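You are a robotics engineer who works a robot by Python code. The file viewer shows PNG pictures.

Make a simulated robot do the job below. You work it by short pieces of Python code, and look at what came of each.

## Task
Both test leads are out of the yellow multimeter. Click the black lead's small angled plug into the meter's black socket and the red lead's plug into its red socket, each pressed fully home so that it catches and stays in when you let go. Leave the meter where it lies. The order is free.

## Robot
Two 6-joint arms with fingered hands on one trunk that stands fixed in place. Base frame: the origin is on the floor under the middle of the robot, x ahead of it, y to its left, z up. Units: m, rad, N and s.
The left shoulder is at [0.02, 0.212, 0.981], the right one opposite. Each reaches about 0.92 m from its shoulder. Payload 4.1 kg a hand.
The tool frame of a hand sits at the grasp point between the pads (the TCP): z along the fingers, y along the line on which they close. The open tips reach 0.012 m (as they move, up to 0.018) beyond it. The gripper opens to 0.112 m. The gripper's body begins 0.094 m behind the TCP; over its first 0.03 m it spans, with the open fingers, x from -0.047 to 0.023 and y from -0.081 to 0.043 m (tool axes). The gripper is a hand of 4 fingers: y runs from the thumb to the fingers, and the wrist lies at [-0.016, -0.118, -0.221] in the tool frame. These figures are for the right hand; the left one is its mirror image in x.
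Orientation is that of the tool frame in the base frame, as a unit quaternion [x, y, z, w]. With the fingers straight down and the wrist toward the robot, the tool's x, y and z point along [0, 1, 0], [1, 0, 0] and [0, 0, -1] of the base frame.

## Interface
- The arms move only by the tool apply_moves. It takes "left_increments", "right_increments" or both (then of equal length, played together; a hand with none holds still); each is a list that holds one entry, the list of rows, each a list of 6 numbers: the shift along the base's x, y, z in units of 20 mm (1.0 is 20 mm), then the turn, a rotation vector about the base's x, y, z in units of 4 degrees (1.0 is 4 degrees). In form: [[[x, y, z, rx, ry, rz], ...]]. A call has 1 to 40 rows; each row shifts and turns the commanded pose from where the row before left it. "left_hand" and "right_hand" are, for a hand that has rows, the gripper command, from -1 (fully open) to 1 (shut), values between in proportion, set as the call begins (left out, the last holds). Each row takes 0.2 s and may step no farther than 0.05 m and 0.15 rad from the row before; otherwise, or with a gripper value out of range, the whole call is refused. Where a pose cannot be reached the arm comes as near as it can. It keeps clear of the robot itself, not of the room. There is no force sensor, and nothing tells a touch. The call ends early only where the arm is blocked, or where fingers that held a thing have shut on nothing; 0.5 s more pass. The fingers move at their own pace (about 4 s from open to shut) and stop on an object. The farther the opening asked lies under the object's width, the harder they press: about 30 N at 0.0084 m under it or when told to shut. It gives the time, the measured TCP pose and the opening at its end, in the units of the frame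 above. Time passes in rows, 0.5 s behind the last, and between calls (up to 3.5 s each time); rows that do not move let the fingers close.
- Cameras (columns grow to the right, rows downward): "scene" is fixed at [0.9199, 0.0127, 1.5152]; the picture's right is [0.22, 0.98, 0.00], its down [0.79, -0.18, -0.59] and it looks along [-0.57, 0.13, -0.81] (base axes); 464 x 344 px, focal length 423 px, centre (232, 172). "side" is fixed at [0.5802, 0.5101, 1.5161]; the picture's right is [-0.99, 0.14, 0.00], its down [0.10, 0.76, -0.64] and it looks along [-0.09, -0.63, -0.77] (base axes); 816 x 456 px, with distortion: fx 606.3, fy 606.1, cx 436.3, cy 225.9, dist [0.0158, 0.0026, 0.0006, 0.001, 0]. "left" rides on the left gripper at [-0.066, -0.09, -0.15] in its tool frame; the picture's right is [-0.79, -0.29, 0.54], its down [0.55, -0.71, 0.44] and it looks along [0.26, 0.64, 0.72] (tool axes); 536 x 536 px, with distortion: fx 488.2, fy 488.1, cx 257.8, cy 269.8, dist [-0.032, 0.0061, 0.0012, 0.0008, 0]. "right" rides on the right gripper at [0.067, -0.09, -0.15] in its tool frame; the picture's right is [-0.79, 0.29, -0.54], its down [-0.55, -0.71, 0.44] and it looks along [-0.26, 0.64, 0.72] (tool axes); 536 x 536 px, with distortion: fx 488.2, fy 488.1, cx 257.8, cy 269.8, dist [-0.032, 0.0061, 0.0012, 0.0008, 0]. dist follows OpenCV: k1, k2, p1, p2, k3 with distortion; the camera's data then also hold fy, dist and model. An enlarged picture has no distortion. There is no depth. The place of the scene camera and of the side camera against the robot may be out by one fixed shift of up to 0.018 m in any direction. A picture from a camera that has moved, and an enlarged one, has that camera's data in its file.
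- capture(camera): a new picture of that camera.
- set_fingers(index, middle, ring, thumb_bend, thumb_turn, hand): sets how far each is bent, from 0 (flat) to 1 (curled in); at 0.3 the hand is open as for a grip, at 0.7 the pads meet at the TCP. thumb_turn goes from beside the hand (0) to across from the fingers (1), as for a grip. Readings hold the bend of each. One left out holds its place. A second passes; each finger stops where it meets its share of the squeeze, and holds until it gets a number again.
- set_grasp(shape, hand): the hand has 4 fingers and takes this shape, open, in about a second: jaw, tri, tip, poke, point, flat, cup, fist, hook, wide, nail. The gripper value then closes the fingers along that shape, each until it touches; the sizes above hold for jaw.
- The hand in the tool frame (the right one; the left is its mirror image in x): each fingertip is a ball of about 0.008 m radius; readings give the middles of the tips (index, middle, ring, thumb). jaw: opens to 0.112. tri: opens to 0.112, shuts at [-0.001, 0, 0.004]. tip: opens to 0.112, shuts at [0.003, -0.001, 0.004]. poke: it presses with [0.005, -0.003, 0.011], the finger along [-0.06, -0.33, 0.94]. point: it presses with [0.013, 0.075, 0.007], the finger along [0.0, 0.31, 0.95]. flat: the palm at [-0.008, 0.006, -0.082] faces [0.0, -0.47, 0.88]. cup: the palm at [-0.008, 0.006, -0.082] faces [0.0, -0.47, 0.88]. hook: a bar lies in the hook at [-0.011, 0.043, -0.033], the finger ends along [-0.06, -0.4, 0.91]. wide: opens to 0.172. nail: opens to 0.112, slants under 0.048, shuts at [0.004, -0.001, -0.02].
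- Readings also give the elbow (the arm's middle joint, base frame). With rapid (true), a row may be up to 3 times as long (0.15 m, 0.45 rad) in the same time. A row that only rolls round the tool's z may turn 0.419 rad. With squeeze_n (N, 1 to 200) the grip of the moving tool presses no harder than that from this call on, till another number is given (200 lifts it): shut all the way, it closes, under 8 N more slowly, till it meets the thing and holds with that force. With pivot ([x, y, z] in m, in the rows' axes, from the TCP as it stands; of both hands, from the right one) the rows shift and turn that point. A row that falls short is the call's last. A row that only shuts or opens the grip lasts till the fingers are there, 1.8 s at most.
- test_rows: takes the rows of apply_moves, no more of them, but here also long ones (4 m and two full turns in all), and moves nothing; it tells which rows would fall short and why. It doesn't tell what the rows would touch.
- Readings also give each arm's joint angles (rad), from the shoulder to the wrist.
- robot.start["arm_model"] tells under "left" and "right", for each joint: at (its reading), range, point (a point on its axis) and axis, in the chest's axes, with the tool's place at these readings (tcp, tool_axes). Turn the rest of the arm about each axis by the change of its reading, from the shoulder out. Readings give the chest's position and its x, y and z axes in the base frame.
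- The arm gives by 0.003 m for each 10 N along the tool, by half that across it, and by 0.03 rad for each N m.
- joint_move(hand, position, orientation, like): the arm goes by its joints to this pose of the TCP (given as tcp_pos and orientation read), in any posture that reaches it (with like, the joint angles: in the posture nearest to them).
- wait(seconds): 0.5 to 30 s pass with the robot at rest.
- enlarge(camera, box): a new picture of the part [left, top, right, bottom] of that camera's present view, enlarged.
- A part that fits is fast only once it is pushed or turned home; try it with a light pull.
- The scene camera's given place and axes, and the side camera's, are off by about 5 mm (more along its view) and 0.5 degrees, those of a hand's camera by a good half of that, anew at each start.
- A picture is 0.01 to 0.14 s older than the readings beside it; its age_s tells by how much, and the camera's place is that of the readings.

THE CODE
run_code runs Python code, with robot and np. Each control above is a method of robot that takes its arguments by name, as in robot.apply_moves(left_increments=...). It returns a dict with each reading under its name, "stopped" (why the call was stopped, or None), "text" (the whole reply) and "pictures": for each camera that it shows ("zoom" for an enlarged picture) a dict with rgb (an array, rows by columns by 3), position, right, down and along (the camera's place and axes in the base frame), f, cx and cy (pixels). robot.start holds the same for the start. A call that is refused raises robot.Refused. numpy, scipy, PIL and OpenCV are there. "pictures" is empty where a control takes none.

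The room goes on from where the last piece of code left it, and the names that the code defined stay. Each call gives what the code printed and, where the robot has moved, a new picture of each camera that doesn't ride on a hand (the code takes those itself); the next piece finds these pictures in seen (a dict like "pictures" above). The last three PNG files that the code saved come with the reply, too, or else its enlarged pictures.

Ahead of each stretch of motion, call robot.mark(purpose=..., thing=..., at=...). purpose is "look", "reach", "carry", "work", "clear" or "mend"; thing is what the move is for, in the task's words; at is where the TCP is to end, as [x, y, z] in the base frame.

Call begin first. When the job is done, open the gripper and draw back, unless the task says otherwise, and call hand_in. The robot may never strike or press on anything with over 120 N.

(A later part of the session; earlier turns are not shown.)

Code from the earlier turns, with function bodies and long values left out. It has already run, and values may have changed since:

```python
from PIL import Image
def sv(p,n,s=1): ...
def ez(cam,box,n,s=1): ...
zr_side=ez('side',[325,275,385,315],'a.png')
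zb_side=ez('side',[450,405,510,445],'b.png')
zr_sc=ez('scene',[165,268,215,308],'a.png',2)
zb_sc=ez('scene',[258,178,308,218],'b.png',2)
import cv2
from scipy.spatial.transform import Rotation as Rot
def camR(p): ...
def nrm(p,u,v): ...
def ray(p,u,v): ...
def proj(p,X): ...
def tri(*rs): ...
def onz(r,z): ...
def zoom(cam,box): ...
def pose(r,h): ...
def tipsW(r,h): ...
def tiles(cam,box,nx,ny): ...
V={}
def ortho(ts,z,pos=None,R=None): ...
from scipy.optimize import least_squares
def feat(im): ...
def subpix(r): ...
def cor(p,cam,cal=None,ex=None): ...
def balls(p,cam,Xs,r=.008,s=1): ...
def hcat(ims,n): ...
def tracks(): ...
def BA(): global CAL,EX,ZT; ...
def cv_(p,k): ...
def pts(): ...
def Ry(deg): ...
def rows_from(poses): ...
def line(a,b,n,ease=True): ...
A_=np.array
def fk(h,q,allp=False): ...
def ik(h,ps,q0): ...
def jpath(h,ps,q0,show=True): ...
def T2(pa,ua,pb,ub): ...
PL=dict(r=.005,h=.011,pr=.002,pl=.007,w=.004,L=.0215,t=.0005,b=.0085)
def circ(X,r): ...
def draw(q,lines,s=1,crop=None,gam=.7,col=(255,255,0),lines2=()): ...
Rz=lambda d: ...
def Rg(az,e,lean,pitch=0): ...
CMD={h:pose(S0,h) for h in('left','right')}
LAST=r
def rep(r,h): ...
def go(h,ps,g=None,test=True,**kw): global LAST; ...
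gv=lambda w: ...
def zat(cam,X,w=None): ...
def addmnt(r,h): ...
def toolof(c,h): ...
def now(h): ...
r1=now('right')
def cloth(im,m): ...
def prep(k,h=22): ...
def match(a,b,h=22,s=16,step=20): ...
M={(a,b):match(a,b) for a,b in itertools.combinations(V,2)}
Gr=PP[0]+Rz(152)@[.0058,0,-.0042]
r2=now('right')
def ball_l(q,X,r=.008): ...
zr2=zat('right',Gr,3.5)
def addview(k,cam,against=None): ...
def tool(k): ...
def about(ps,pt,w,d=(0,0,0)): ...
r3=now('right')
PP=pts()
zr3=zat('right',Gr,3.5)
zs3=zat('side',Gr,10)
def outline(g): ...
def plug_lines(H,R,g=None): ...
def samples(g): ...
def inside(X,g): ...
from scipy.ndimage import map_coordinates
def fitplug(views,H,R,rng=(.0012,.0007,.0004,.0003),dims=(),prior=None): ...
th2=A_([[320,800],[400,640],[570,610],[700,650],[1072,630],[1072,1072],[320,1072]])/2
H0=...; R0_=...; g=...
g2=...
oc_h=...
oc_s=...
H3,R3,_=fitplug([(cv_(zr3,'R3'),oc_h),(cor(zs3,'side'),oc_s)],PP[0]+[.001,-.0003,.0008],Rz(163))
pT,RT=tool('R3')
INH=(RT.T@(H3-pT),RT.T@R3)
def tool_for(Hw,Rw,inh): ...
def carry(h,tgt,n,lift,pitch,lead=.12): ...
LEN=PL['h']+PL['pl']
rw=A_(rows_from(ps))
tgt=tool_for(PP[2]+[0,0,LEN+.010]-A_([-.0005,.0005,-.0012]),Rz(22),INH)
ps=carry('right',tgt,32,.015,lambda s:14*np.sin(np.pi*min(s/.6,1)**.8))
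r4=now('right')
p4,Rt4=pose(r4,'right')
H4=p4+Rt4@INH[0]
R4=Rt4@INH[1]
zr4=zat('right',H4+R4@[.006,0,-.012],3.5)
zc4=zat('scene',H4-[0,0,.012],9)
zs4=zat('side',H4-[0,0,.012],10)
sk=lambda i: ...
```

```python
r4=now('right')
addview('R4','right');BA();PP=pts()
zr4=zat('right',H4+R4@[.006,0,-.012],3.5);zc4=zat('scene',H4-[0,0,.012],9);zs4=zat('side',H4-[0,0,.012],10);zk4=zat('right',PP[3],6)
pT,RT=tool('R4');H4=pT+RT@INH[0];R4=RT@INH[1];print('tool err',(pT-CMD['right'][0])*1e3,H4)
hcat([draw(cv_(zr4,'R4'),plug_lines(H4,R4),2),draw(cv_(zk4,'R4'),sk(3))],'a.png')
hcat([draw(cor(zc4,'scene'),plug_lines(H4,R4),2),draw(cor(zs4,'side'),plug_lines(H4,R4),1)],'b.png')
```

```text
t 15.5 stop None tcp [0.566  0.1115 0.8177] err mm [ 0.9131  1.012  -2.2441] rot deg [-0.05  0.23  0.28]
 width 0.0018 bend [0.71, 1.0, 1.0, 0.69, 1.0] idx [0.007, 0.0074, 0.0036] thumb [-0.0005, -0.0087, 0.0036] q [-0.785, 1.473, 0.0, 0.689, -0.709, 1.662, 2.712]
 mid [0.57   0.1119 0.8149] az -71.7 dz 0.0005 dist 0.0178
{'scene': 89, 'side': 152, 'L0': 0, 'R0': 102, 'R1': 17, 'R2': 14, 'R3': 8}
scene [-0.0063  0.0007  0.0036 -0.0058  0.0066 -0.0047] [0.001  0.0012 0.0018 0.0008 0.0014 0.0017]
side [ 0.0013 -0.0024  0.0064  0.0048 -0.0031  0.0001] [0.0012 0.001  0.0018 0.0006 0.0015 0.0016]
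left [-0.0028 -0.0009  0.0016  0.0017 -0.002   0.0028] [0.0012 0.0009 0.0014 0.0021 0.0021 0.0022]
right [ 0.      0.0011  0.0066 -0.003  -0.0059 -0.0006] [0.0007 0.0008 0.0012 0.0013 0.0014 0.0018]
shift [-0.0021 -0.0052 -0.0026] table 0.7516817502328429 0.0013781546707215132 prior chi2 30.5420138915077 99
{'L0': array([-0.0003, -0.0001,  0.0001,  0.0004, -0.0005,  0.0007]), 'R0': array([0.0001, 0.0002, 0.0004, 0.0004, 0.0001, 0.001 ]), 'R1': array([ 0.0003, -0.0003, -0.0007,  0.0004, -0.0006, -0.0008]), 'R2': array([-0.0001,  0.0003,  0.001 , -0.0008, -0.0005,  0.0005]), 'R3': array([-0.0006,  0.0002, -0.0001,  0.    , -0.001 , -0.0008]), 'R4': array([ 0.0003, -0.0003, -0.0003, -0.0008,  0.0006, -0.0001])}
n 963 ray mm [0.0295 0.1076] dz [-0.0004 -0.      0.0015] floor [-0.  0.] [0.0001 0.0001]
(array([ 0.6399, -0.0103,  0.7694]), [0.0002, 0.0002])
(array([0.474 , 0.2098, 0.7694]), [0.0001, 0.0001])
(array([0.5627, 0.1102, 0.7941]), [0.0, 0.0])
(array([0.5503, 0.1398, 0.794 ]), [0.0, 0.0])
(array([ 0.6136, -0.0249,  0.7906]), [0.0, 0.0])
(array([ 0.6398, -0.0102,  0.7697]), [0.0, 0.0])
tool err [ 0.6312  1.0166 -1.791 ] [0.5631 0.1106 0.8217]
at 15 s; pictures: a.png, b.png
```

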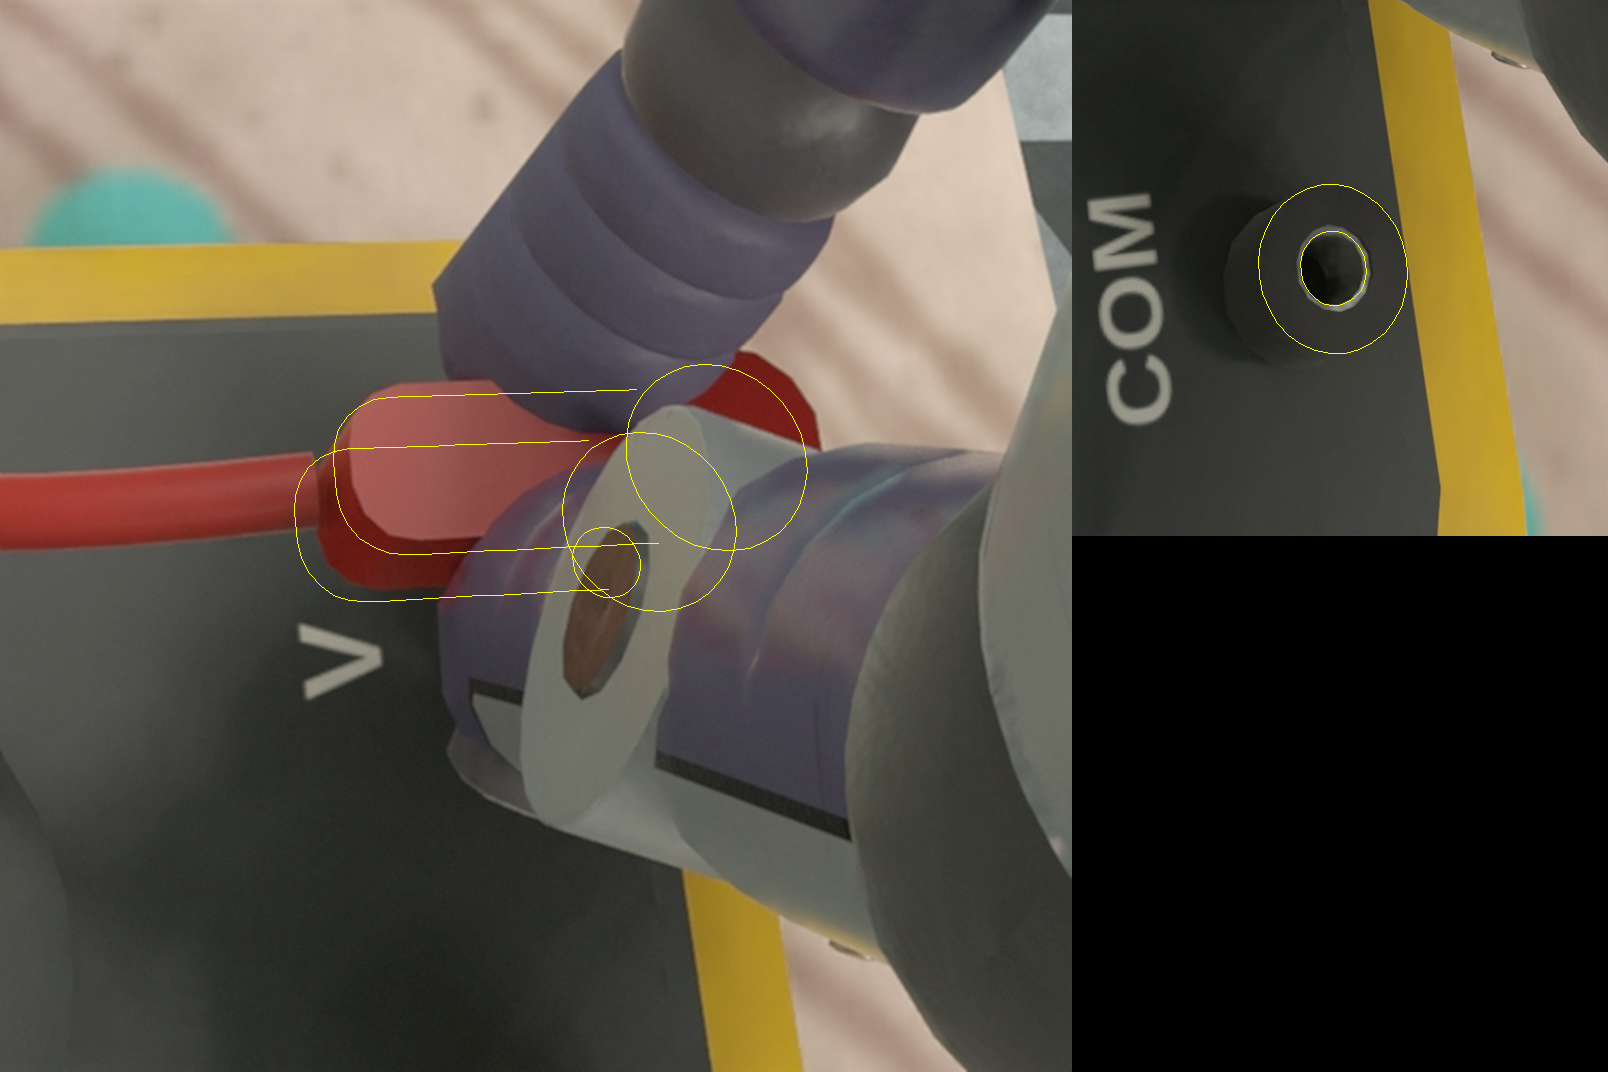

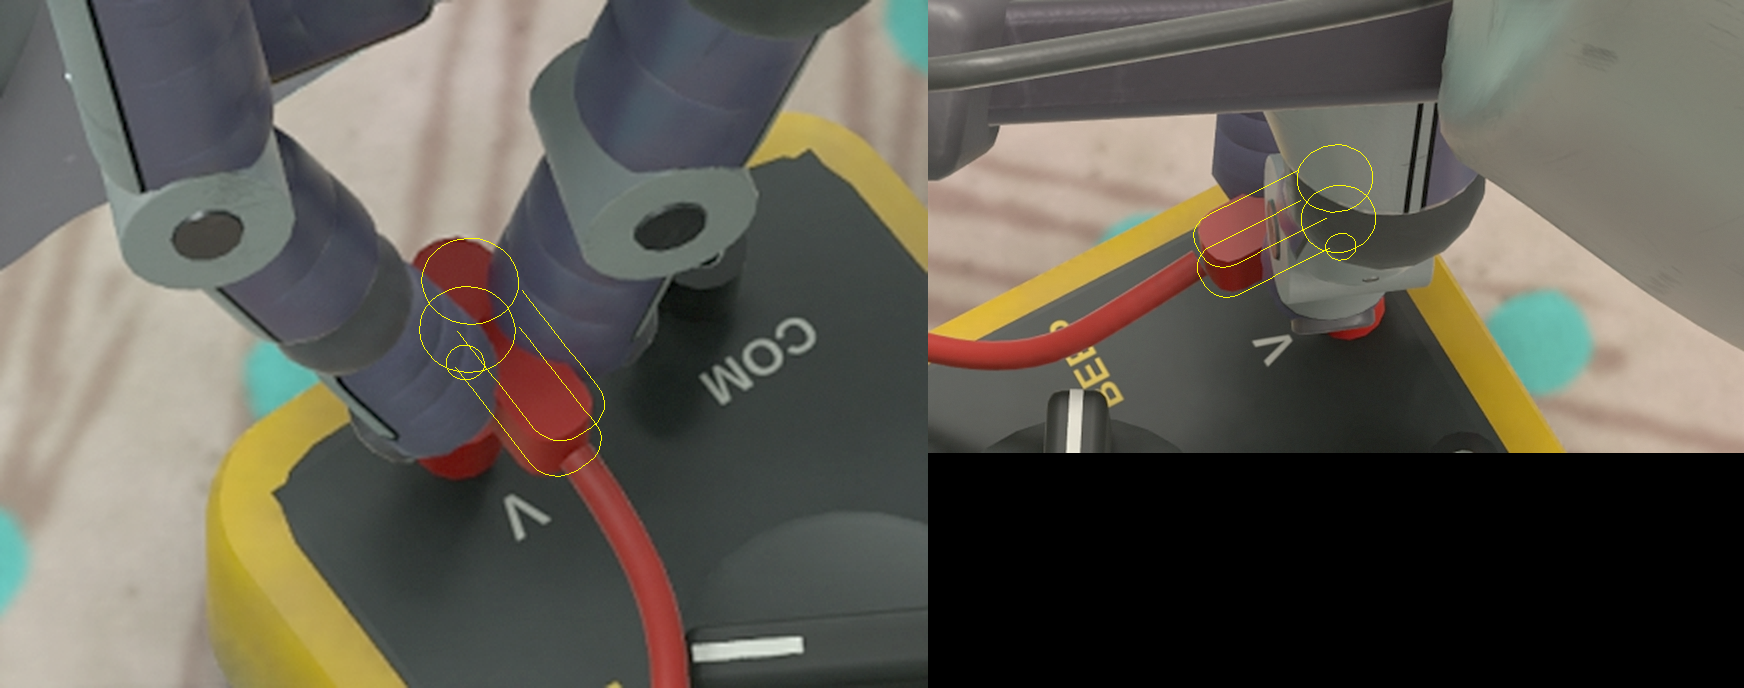

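```python
def reuse(polys,pa,pb):return [(A_(P)-[pa['cx'],pa['cy']])/pa['f']*pb['f']+[pb['cx'],pb['cy']] for P in polys]
och4=[A_([[428,285],[445,380],[497,379],[570,428],[640,435],[715,395],[740,350],[860,200],[600,50]])/2,A_([[436,600],[465,550],[525,488],[610,455],[670,402],[720,405],[822,445],[1072,440],[1072,1072],[436,1072]])/2,A_([[0,460],[325,445],[325,532],[0,555]])/2]
occ4=[A_([[350,200],[418,265],[470,305],[503,360],[500,420],[490,480],[420,490],[300,400]])/2,A_([[505,200],[488,260],[492,310],[520,345],[570,372],[640,370],[700,200]])/2,A_([[555,455],[585,440],[650,540],[615,560]])/2]
ocs4=[A_([[1262,100],[1260,240],[1280,340],[1500,340],[1500,100]])-[928,0],A_([[1195,248],[1212,272],[1150,315],[1130,290]])-[928,0]]
vs=[(cv_(zr4,'R4'),och4),(cor(zc4,'scene'),occ4),(cor(zs4,'side'),ocs4)]
Hi=H4+[-.0003,-.0009,0]
H4f,R4f,_=fitplug(vs,Hi,R4,rng=(.0008,.0005,.0003,.0003))
fitplug(vs[:2],H4f,R4f,rng=(.0004,.0003));fitplug(vs[1:],H4f,R4f,rng=(.0004,.0003));fitplug(vs[:1],H4f,R4f,rng=(.0004,.0003))
print('socket',PP[2],'tip offset mm',(H4f-R4f[:,2]*LEN-PP[2])*1e3)
cc=(H4f+R4f@[.008,0,-.006],.018)
hcat([draw(q,plug_lines(H4f,R4f),s,cc) for (q,_),s in zip(vs,(1.7,3.5,2.2))],'a.png')
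```

```text
n [35, 37, 30] med mm 0.036688401810447246 H [0.5626 0.1091 0.8213] yaw,pitch,roll [23.2  1.3  0.7] tip [0.5621 0.1092 0.8031] {}
n [34, 37] med mm 0.03475920777435558 H [0.5626 0.1092 0.8214] yaw,pitch,roll [23.1  1.1  0.6] tip [0.5622 0.1092 0.8032] {}
n [37, 31] med mm 0.03151616115928372 H [0.5626 0.1092 0.8212] yaw,pitch,roll [23.2  1.2  0.3] tip [0.5622 0.1091 0.8031] {}
n [34] med mm 0.027402101604417292 H [0.5626 0.1092 0.8214] yaw,pitch,roll [22.8  1.4  1.3] tip [0.562  0.1094 0.8033] {}
socket [0.5627 0.1102 0.7941] tip offset mm [-0.6134 -1.068   9.0636]
at 15 s; pictures: a.png
```

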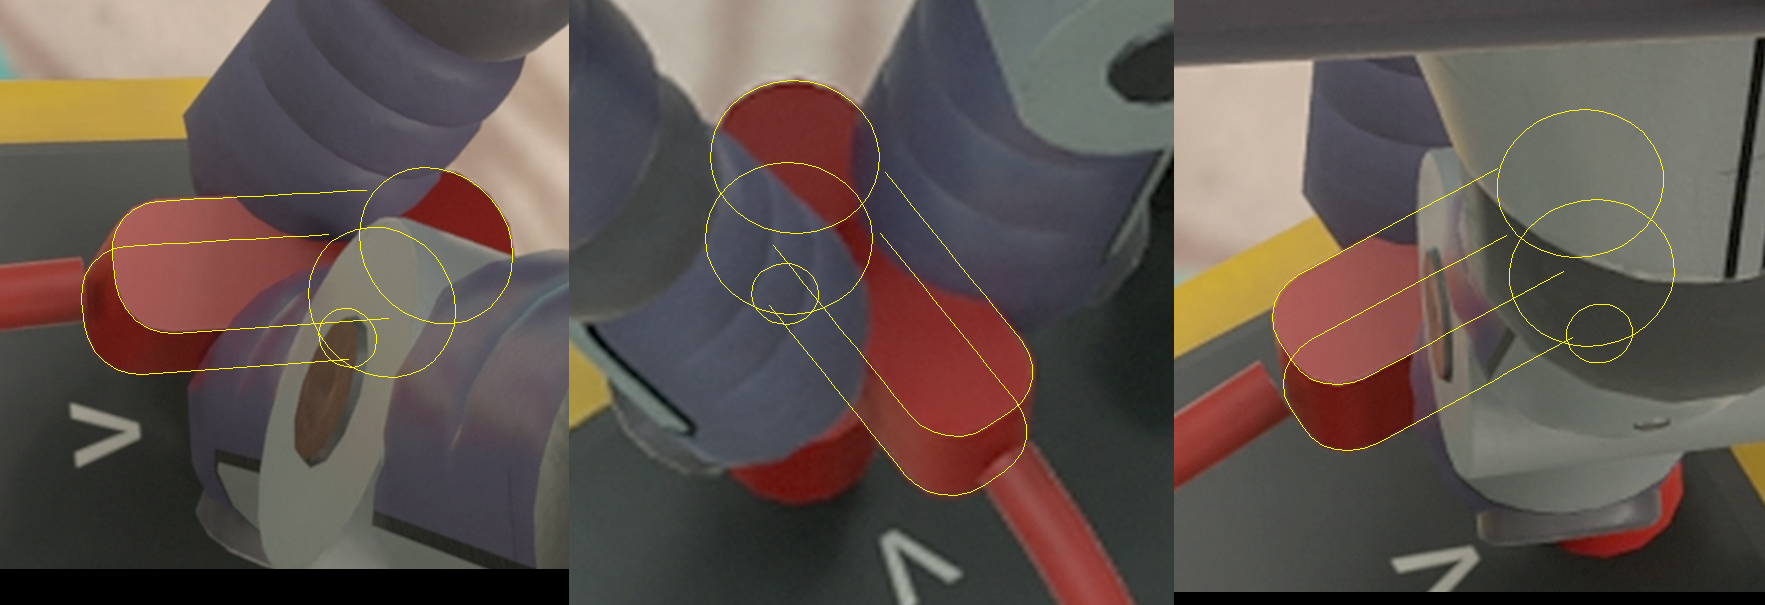

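```python
def aim(h,H,R,tipw,pitch=0):
    yaw=Rot.from_matrix(R).as_euler('ZYX')[0];Rw=Rot.from_euler('ZYX',[yaw,np.radians(pitch),0]).as_matrix()
    tip=H-R[:,2]*LEN;w=np.degrees(Rot.from_matrix(Rw@R.T).as_rotvec())
    return about(CMD[h],tip,w,tipw-tip),(tipw+Rw[:,2]*LEN,Rw)
REF=dict(H=H4f,cmd=CMD['right'][0].copy(),v=[('right',zr4,och4),('scene',zc4,occ4),('side',zs4,ocs4)])
tgt,exp=aim('right',H4f,R4f,PP[2]+[0,0,.0015],-.5)
robot.mark(purpose='carry',thing="red lead's plug to the red socket",at=tgt[0].tolist())
go('right',line(CMD['right'],tgt,4),test=False);
```

```text
t 16.7 stop None tcp [0.5632 0.1102 0.8132] err mm [-1.947  -1.2995  0.7622] rot deg [-0.09  0.09  0.04]
 width 0.0017 bend [0.7, 1.0, 1.0, 0.69, 1.0] idx [0.007, 0.0074, 0.0036] thumb [0.0051, -0.0098, 0.0033] q [-0.789, 1.445, 0.0, 0.787, -0.724, 1.597, 2.782]
 mid [0.57   0.1108 0.8114] az -89.8 dz -0.0011 dist 0.0173
at 17 s; pictures: scene, side
```

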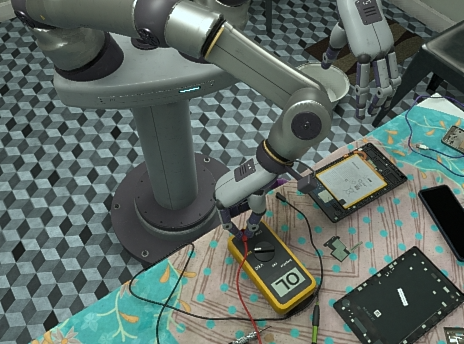

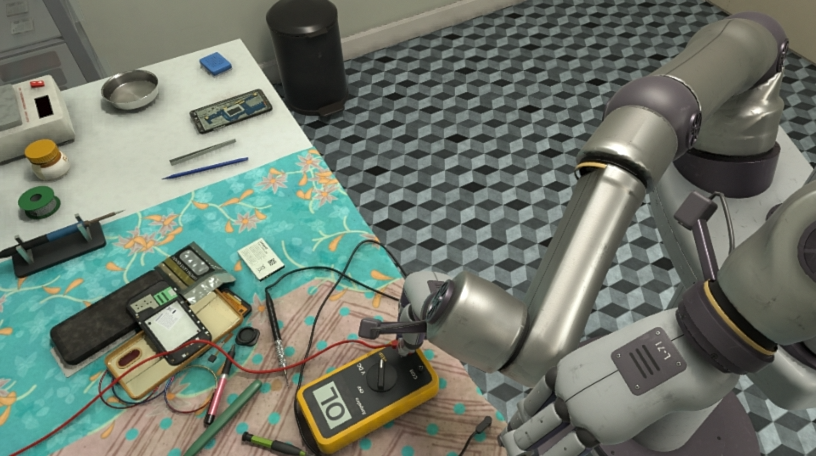

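```python
def resect(k,cam,refs=('scene','side')):
    V[k]=dict(cam=cam,t=tiles(cam,[0,0,536,536],2,2));prep(k)
    for a in V:
        if a!=k and a in refs:M[a,k]=match(a,k)
    import io,contextlib
    global PP
    with contextlib.redirect_stdout(io.StringIO()):BA();PP=pts()
def measure(h,k,Hi,Ri,si,rng=(.001,.0006,.0004,.0003),new=True):
    global VS
    if new:resect(k,h)
    VS=[];d=CMD[h][0]-REF['cmd']
    pT,RT=tool(k);print('tool err',(pT-CMD[h][0])*1e3)
    for cam,p0,polys in REF['v']:
        if cam==h:
            p=zat(cam,Hi+Ri@[.006,0,-.012],3.5);VS.append((cv_(p,k),reuse(polys,p0,p)))
        else:
            p=zat(cam,Hi-[0,0,.012],9 if cam=='scene' else 10);q=cor(p,cam);sh=proj(q,Hi)-proj(q,REF['H'])
            VS.append((q,[P+sh for P in reuse(polys,p0,p)]))
    H,R,_=fitplug(VS,Hi,Ri,rng=rng)
    print('tip offset mm',(H-R[:,2]*LEN-PP[si])*1e3,'shoulder offset mm',(H-R[:,2]*PL['h']-PP[si])*1e3)
    cc=(H+R@[.006,0,-.008],.02)
    hcat([draw(q,plug_lines(H,R),290/(.02*q['f']/np.linalg.norm(H-q['position'])),cc,lines2=sk(si)) for (q,_) in VS],'a.png')
    return H,R
H5,R5=measure('right','R5',*exp,2)
```

```text
tool err [ 0.6737  0.1168 -0.5619]
n [17, 7, 17] med mm 0.07472023160027498 H [0.562  0.1103 0.8135] yaw,pitch,roll [23.4  3.9  2.2] tip [0.5606 0.1105 0.7954] {}
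tip offset mm [-2.2551  0.374   1.2564] shoulder offset mm [-1.6742  0.3072  8.6789]
at 17 s; pictures: a.png
```

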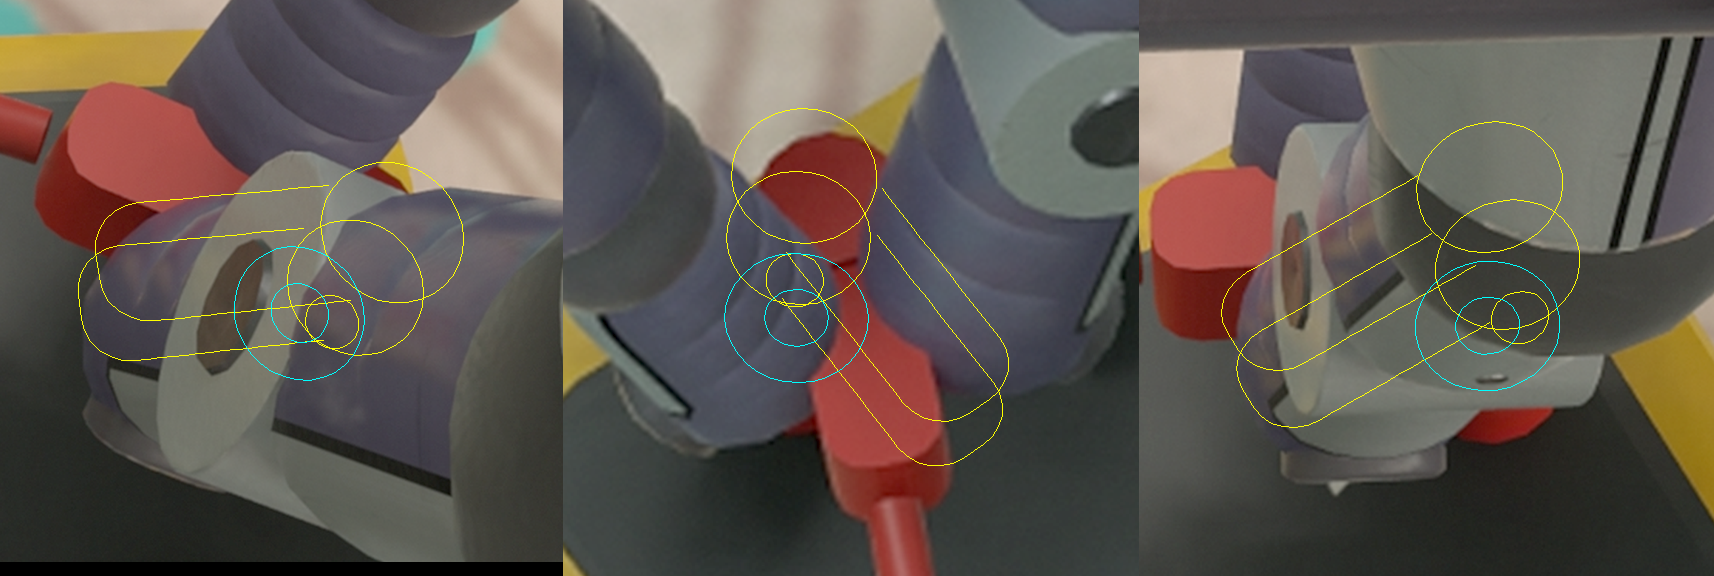

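```python
zr5=zat('right',H5+R5@[.008,0,-.008],3.2);zc5=zat('scene',H5-[0,0,.012],9);zs5=zat('side',H5-[0,0,.012],10)
Hi=H5+[.0028,.0012,0];Ri=Rz(-2)
draw(cv_(zr5,'R5'),plug_lines(Hi,Ri),2).save('a.png')
hcat([draw(cor(zc5,'scene'),plug_lines(Hi,Ri),2),draw(cor(zs5,'side'),plug_lines(Hi,Ri),1)],'b.png')
hcat([draw(robot.capture(camera='right')['pictures']['right'],[],1.3),draw(zat('scene',H5+[0,0,.03],4),[],2)],'c.png')
```

```text
at 17 s; pictures: a.png, b.png, c.png
```

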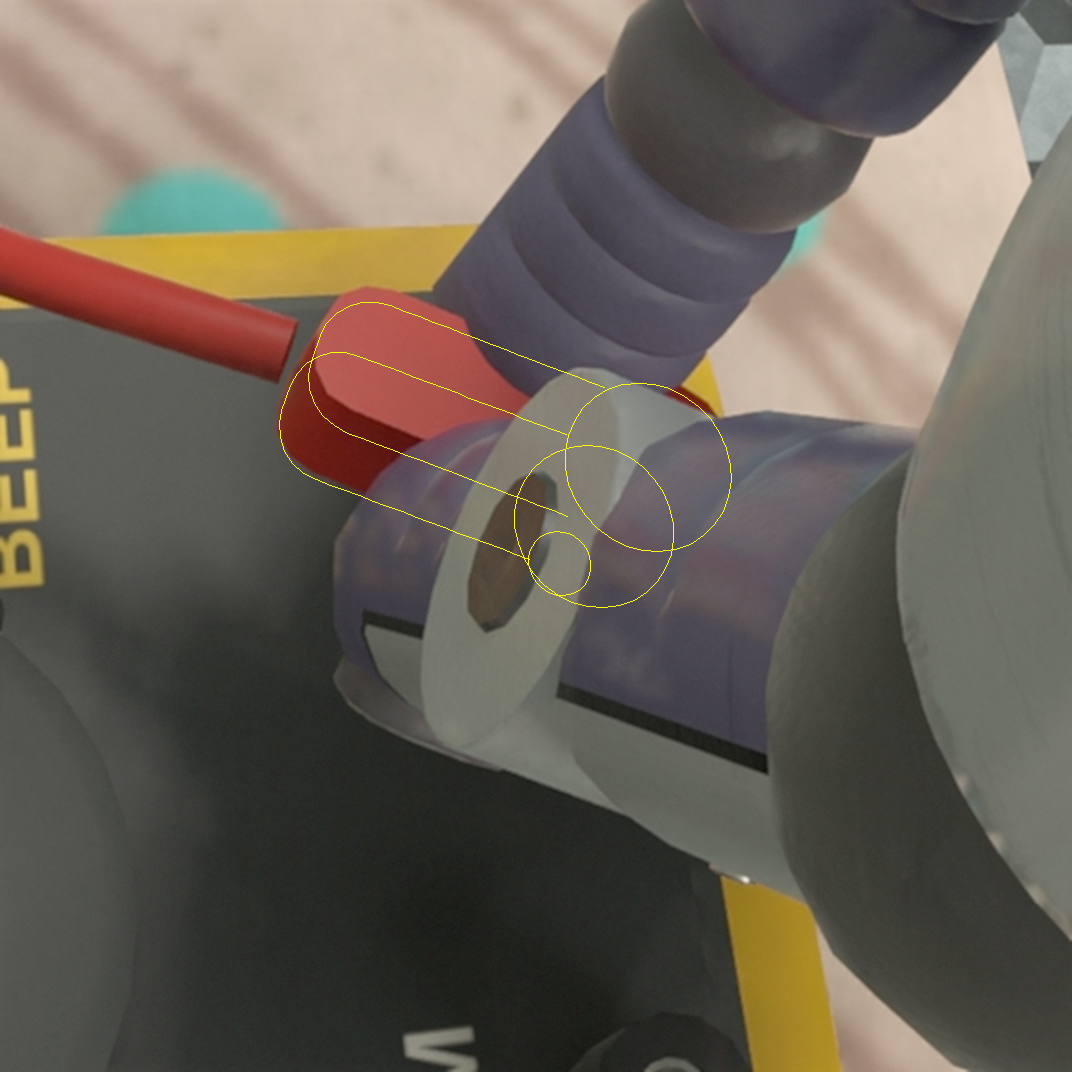

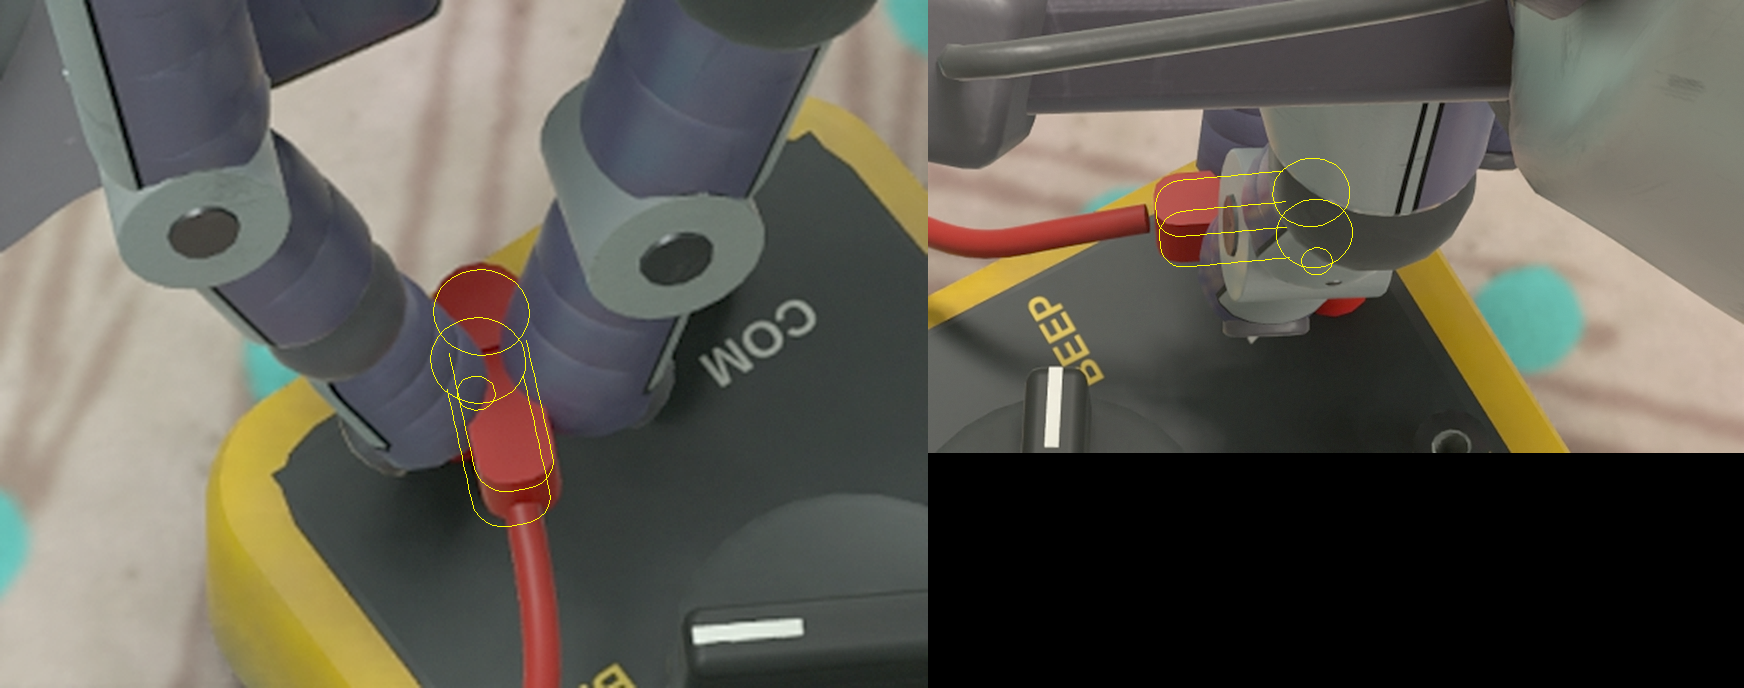

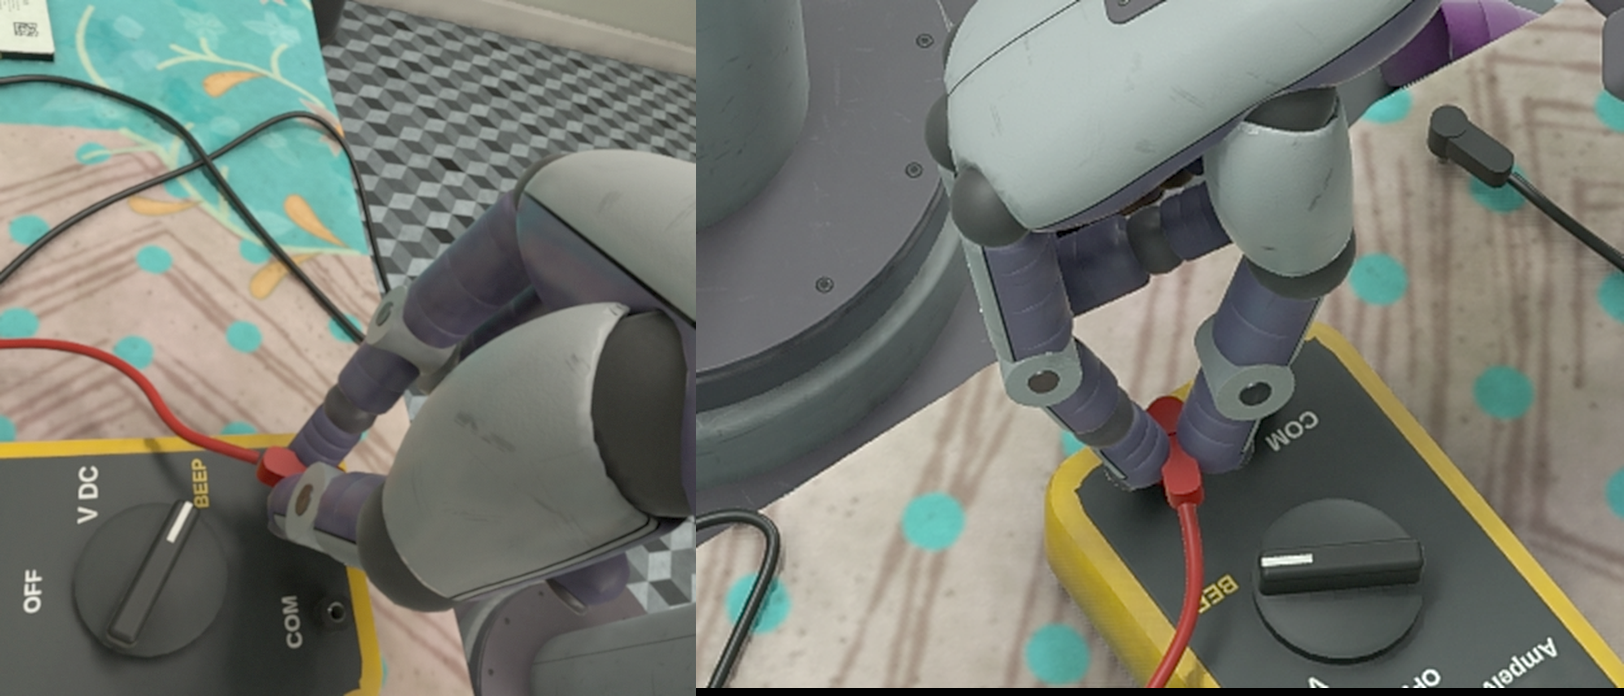

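```python
och5=[A_([[432,288],[470,320],[490,365],[530,400],[660,392],[705,365],[800,230],[600,50]])/2,A_([[330,550],[365,490],[425,435],[505,415],[570,365],[620,370],[720,412],[1072,400],[1072,1072],[330,1072]])/2,A_([[0,220],[300,318],[282,385],[0,300]])/2]
occ5=[A_([[350,220],[432,298],[470,335],[485,400],[465,425],[470,465],[420,490],[300,400]])/2,A_([[530,220],[512,290],[500,350],[515,395],[548,415],[640,430],[700,200]])/2,A_([[505,500],[545,498],[560,600],[520,600]])/2]
ocs5=[A_([[1226,140],[1216,215],[1198,245],[1205,330],[1500,340],[1500,100]])-[928,0],A_([[1150,200],[1150,238],[1050,255],[1050,215]])-[928,0]]
vs=[(cv_(zr5,'R5'),och5),(cor(zc5,'scene'),occ5),(cor(zs5,'side'),ocs5)]
H5,R5,_=fitplug(vs,Hi+[-.0002,0,.0009],Rz(0),rng=(.0008,.0005,.0003,.0003))
print('socket',PP[2],'tip offset mm',(H5-R5[:,2]*LEN-PP[2])*1e3)
cc=(H5+R5@[.008,0,-.006],.018)
hcat([draw(q,plug_lines(H5,R5),s,cc) for (q,_),s in zip(vs,(1.7,3.5,2.2))],'a.png')
pT,RT=tool('R5')
for i in(0,3):print(R5.T@(pT+RT@A_(LAST['right_fingertips'][i])-H5))
def mosaic(k):
    t=V[k]['t'];return Image.fromarray(np.hstack([np.vstack([t[0]['rgb'],t[1]['rgb']]),np.vstack([t[2]['rgb'],t[3]['rgb']])]).astype('uint8')).point(lambda v:255*(v/255)**.7).crop((380,380,1072,1072)).resize((500,500))
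ims=[mosaic(k) for k in('R1','R2','R3','R4','R5')]
o=Image.new('RGB',(1500,1000))
for i,m in enumerate(ims):o.paste(m,(i%3*500,i//3*500))
o.save('b.png')
for rr in(r1,r2,r3,r4,LAST):print(rr['right_bend'],rr['right_fingertips'])
```

```text
n [32, 36, 29] med mm 0.0421433294718809 H [0.5649 0.1113 0.8154] yaw,pitch,roll [-1.8 -1.8  6.7] tip [0.5656 0.1134 0.7974] {}
socket [0.5628 0.1101 0.7941] tip offset mm [2.7557 3.2951 3.2546]
[ 0.0077 -0.0082 -0.0052]
[ 0.0072  0.0091 -0.0061]
[0.63, 0.91, 0.94, 0.62, 1.0] [[0.0075, 0.0177, 0.0043], [-0.0115, -0.0166, -0.035], [-0.027, -0.0213, -0.0455], [-0.0005, -0.0196, 0.003]]
[0.65, 0.91, 0.94, 0.65, 1.0] [[0.0069, 0.0147, 0.0036], [-0.0115, -0.0166, -0.035], [-0.027, -0.0213, -0.0455], [0.0021, -0.0175, 0.0032]]
[0.71, 0.92, 1.0, 0.69, 1.0] [[0.0073, 0.0052, 0.0039], [-0.0112, -0.0152, -0.0383], [-0.0274, -0.0244, -0.0571], [-0.0005, -0.0087, 0.0036]]
[0.71, 1.0, 1.0, 0.69, 1.0] [[0.007, 0.0074, 0.0036], [-0.0107, -0.019, -0.051], [-0.028, -0.0242, -0.0627], [-0.0005, -0.0087, 0.0036]]
[0.7, 1.0, 1.0, 0.69, 1.0] [[0.007, 0.0074, 0.0036], [-0.0121, -0.0202, -0.054], [-0.028, -0.0242, -0.0627], [0.0051, -0.0098, 0.0033]]
at 17 s; pictures: a.png, b.png
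```

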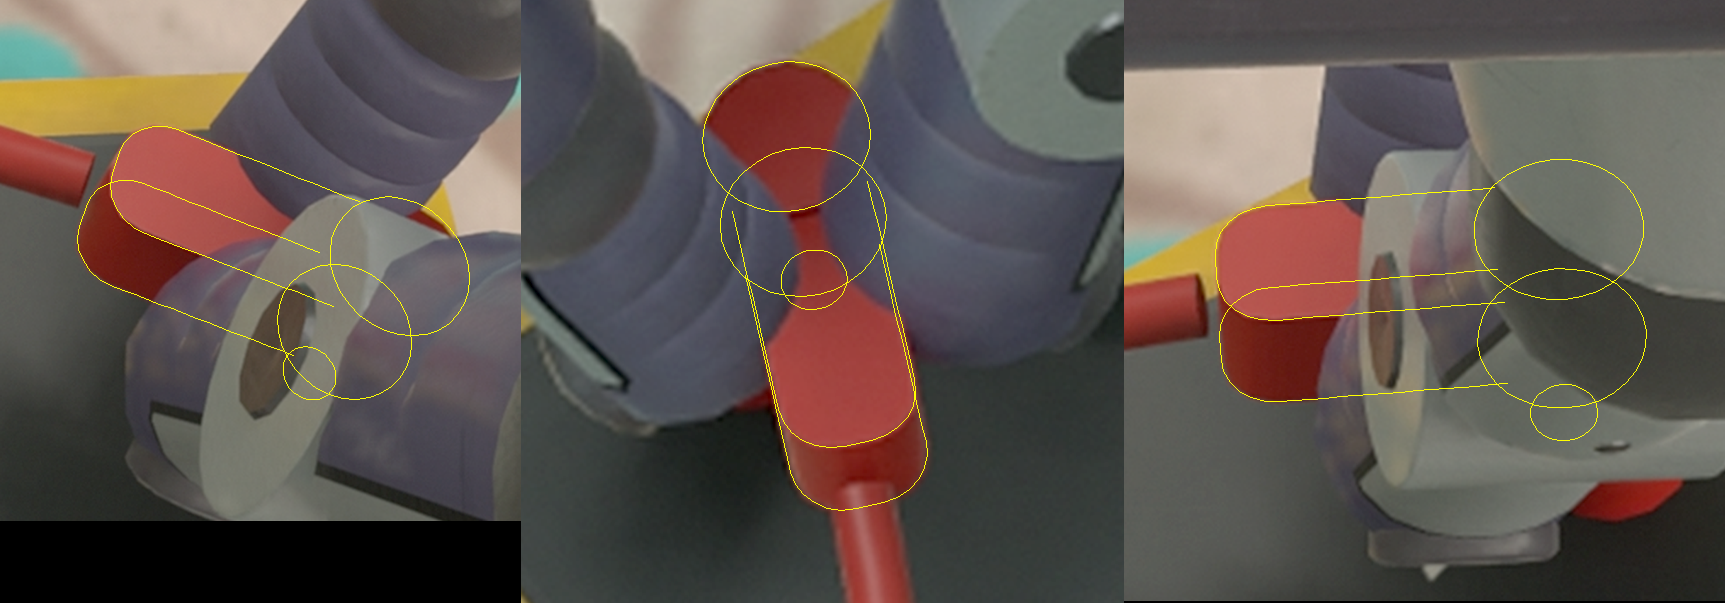

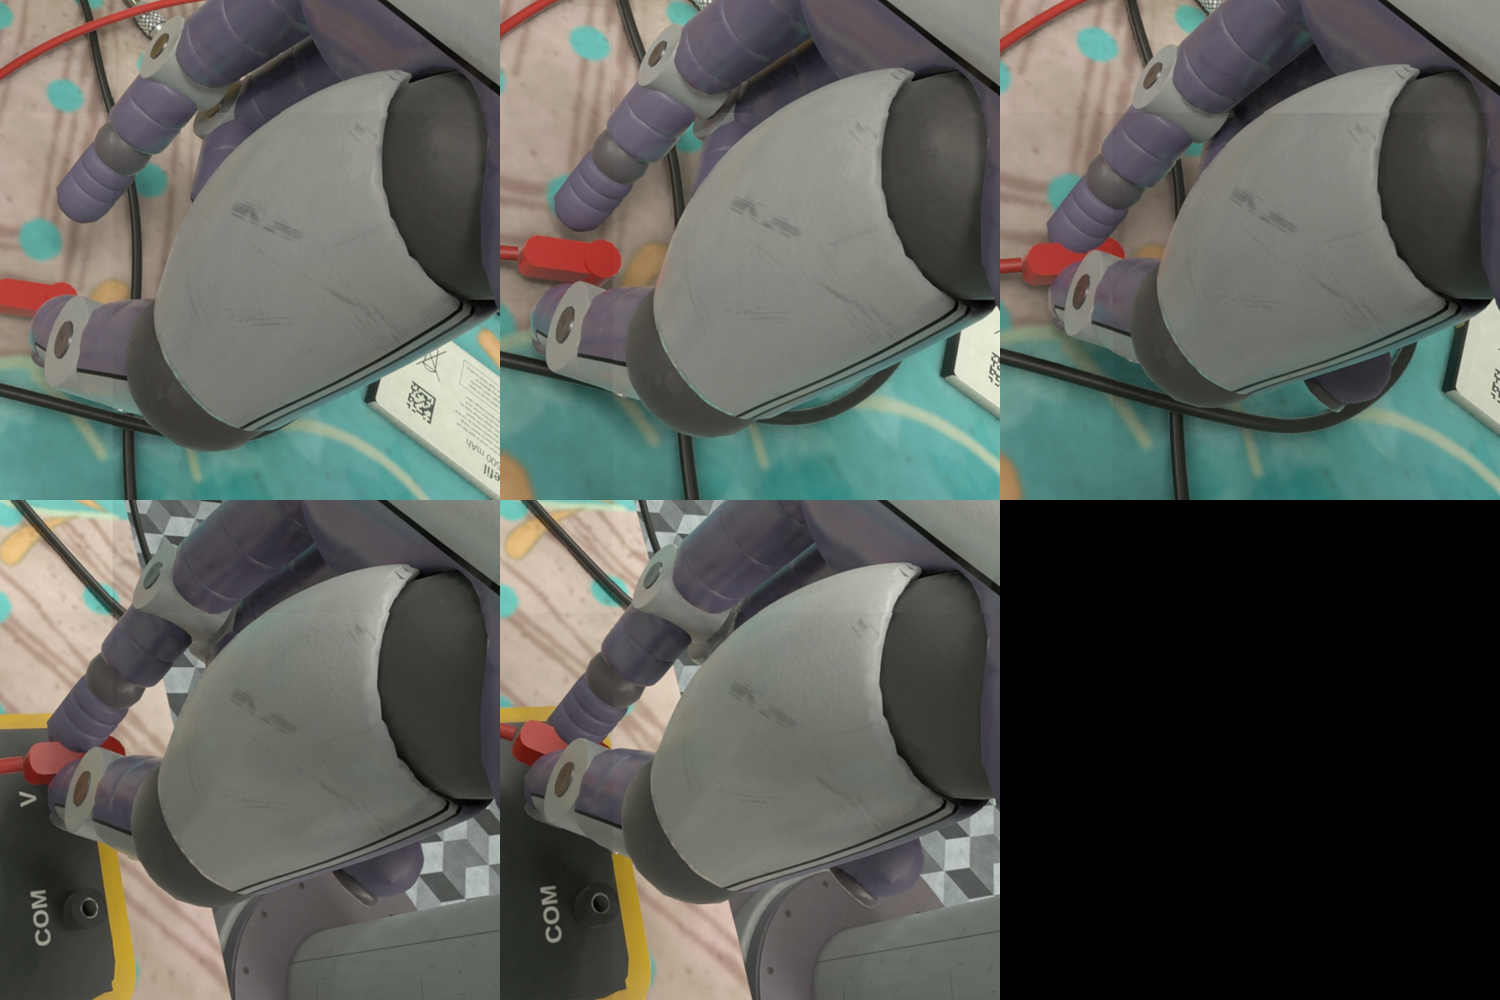

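```python
REF=dict(H=H5,cmd=CMD['right'][0].copy(),v=[('right',zr5,och5),('scene',zc5,occ5),('side',zs5,ocs5)])
tgt,exp=aim('right',H5,R5,PP[2]+[0,0,.0022],-.8)
robot.mark(purpose='carry',thing="red lead's plug to the red socket",at=tgt[0].tolist())
go('right',line(CMD['right'],tgt,4));print(LAST['right_fingertips'])
H6,R6=measure('right','R6',*exp,2)
```

```text
t 18.1 stop None tcp [0.5618 0.11   0.8122] err mm [-0.9021  0.0403  0.692 ] rot deg [0.24 0.07 0.22]
 width 0.0017 bend [0.7, 1.0, 1.0, 0.69, 1.0] idx [0.007, 0.0074, 0.0036] thumb [0.0039, -0.0104, 0.0034] q [-0.801, 1.644, 0.0, 0.403, -0.792, 1.831, 2.627]
 mid [0.568  0.1107 0.81  ] az -86.4 dz 0.0012 dist 0.0181
[[0.007, 0.0074, 0.0036], [-0.0121, -0.0202, -0.054], [-0.028, -0.0242, -0.0627], [0.0039, -0.0104, 0.0034]]
tool err [ 0.3672  0.2425 -1.0626]
n [32, 43, 13] med mm 0.03421249823668573 H [0.5618 0.1105 0.8137] yaw,pitch,roll [-0.6 -0.4 -0.3] tip [0.5619 0.1104 0.7955] {}
tip offset mm [-0.8216  0.2903  1.4923] shoulder offset mm [-0.8732  0.3307  8.9375]
at 18 s; pictures: scene, side, a.png
```

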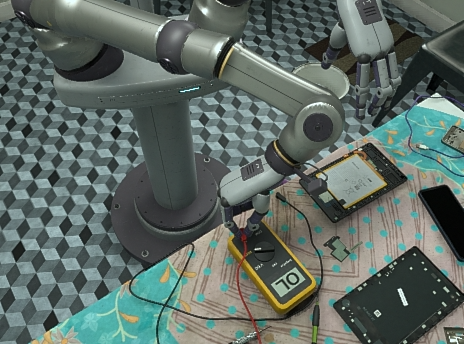

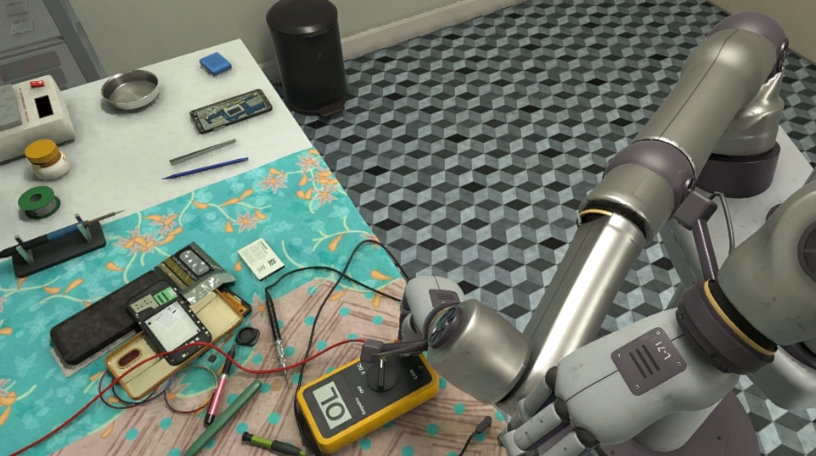

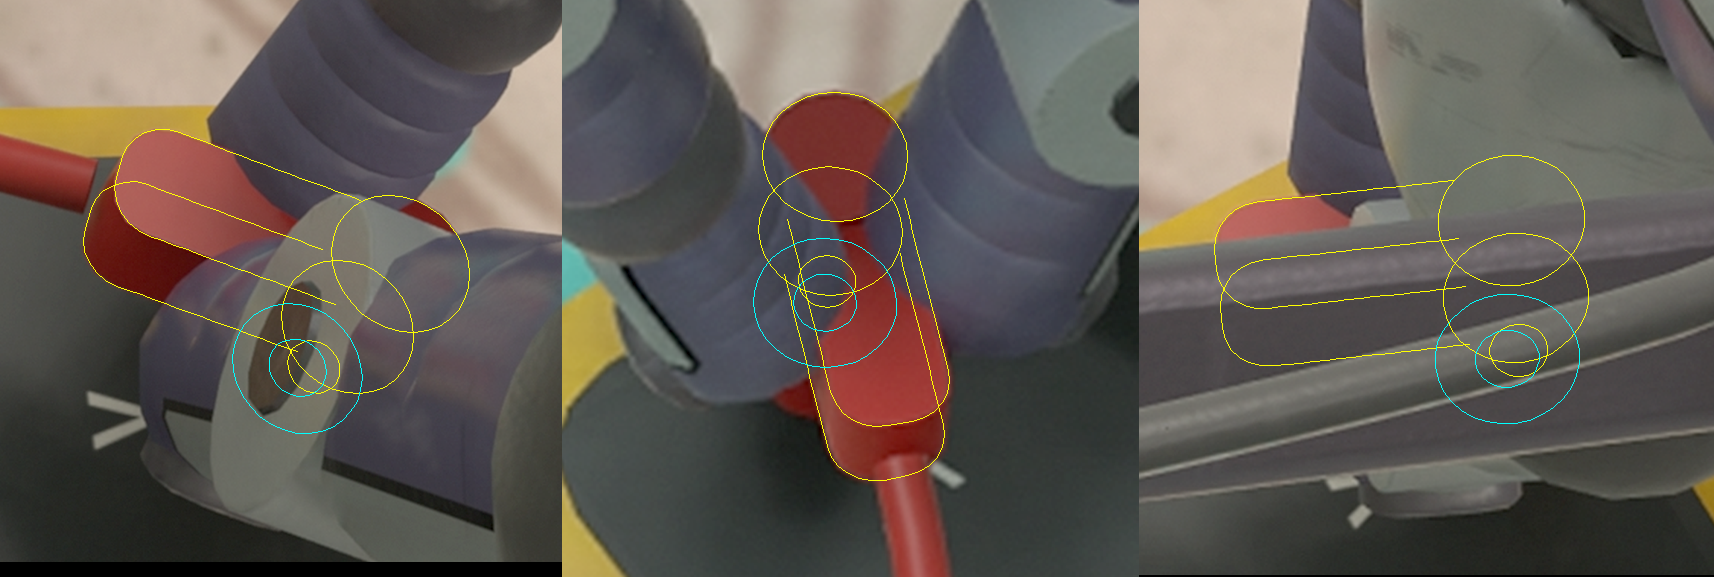

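```python
(_,_),Pr=fk('right',LAST['right_joint angles'],True);(_,_),Pl=fk('left',LAST['left_joint angles'],True)
print(Pr[3:]);print(Pl[3:]);TL=tipsW(LAST,'left');print(TL)
seg=np.vstack([np.linspace(Pr[i],Pr[i+1],30) for i in(3,4,5)])
print([round(float(np.linalg.norm(seg-t,axis=1).min()),3) for t in TL])
H6,R6,_=fitplug(VS[:2],H6,R6,rng=(.0004,.0003))
print((H6-R6[:,2]*LEN-PP[2])*1e3)
print(robot.test_rows(right_increments=[[[.04,-.015,-.05,0,0,0],[0,0,-.4,0,0,0],[0,0,-.5,0,0,0]]])['text'])
```

```text
[[0.2766 0.0585 1.0122]
 [0.3438 0.1267 1.0275]
 [0.5076 0.2426 1.0189]
 [0.5159 0.1972 0.9661]]
[[0.0343 0.3394 1.3323]
 [0.1264 0.3246 1.3058]
 [0.3106 0.3117 1.2269]
 [0.3519 0.3201 1.171 ]]
[[0.4941 0.3205 1.0005]
 [0.4898 0.3426 1.0004]
 [0.4852 0.3649 1.0038]
 [0.3674 0.3063 1.0018]]
[0.081, 0.103, 0.125, 0.135]
n [32, 43] med mm 0.033579488585343584 H [0.5618 0.1105 0.8137] yaw,pitch,roll [-0.6 -0.4 -0.3] tip [0.5619 0.1104 0.7956] {}
[-0.8159  0.3109  1.5137]
every row is in reach
right fingertips at the last pose, as now bent (base frame): [[0.57, 0.101, 0.791], [0.542, 0.134, 0.842], [0.524, 0.14, 0.846], [0.568, 0.119, 0.79]]
at 18 s; pictures: scene, side
```

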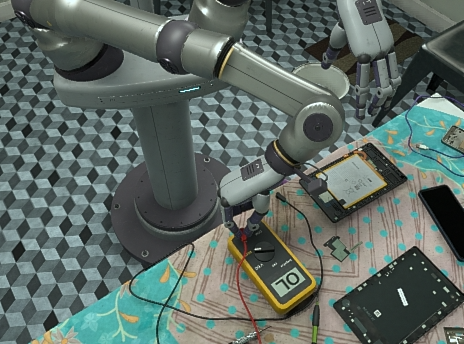

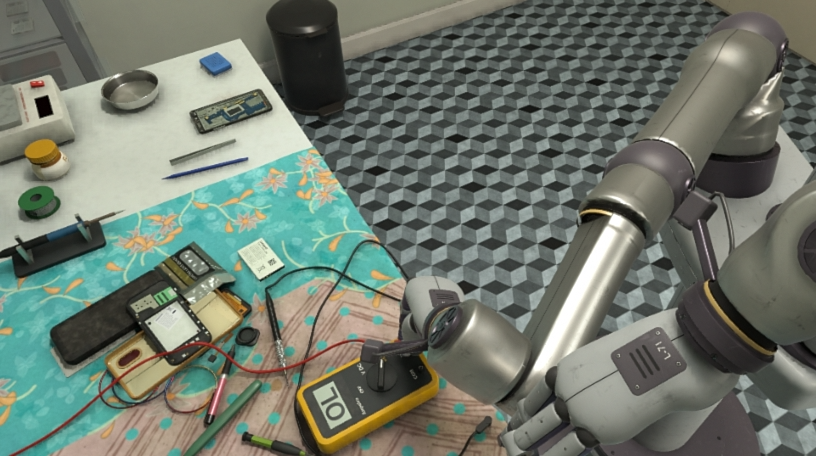

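```python
REF['v']=REF['v'][:2]
def sh(h,ds):return [CMD[h]]+[(CMD[h][0]+A_(d)*1e-3,CMD[h][1]) for d in ds]
ps=sh('right',[[.8,-.3,-.3],[.8,-.3,-.9],[.8,-.3,-2],[.8,-.3,-3.5],[.8,-.3,-5]])
robot.mark(purpose='work',thing="red lead's plug into the red socket",at=(ps[-1][0]-[0,0,.005]).tolist())
go('right',ps,test=False)
H7,R7=measure('right','R7',H6+[.0008,-.0003,-.005],R6,2)
```

```text
t 19.1 stop None tcp [0.5626 0.1088 0.8097] err mm [-0.9021 -0.8597  3.192 ] rot deg [ 0.12 -0.03  0.21]
 width 0.0017 bend [0.7, 1.0, 1.0, 0.69, 1.0] idx [0.007, 0.0074, 0.0036] thumb [0.0017, -0.0106, 0.003] q [-0.798, 1.658, 0.0, 0.379, -0.798, 1.838, 2.618]
 mid [0.5677 0.1098 0.8075] az -79.8 dz 0.0014 dist 0.0188
tool err [ 0.6225 -0.1067  1.8379]
n [15, 19] med mm 0.08754488166126084 H [0.5642 0.1092 0.8135] yaw,pitch,roll [ 2.7 14.9  7.8] tip [0.5595 0.1114 0.7962] {}
tip offset mm [-3.3756  1.2454  2.3168] shoulder offset mm [-1.4286  0.33    9.4446]
at 19 s; pictures: scene, side, a.png
```

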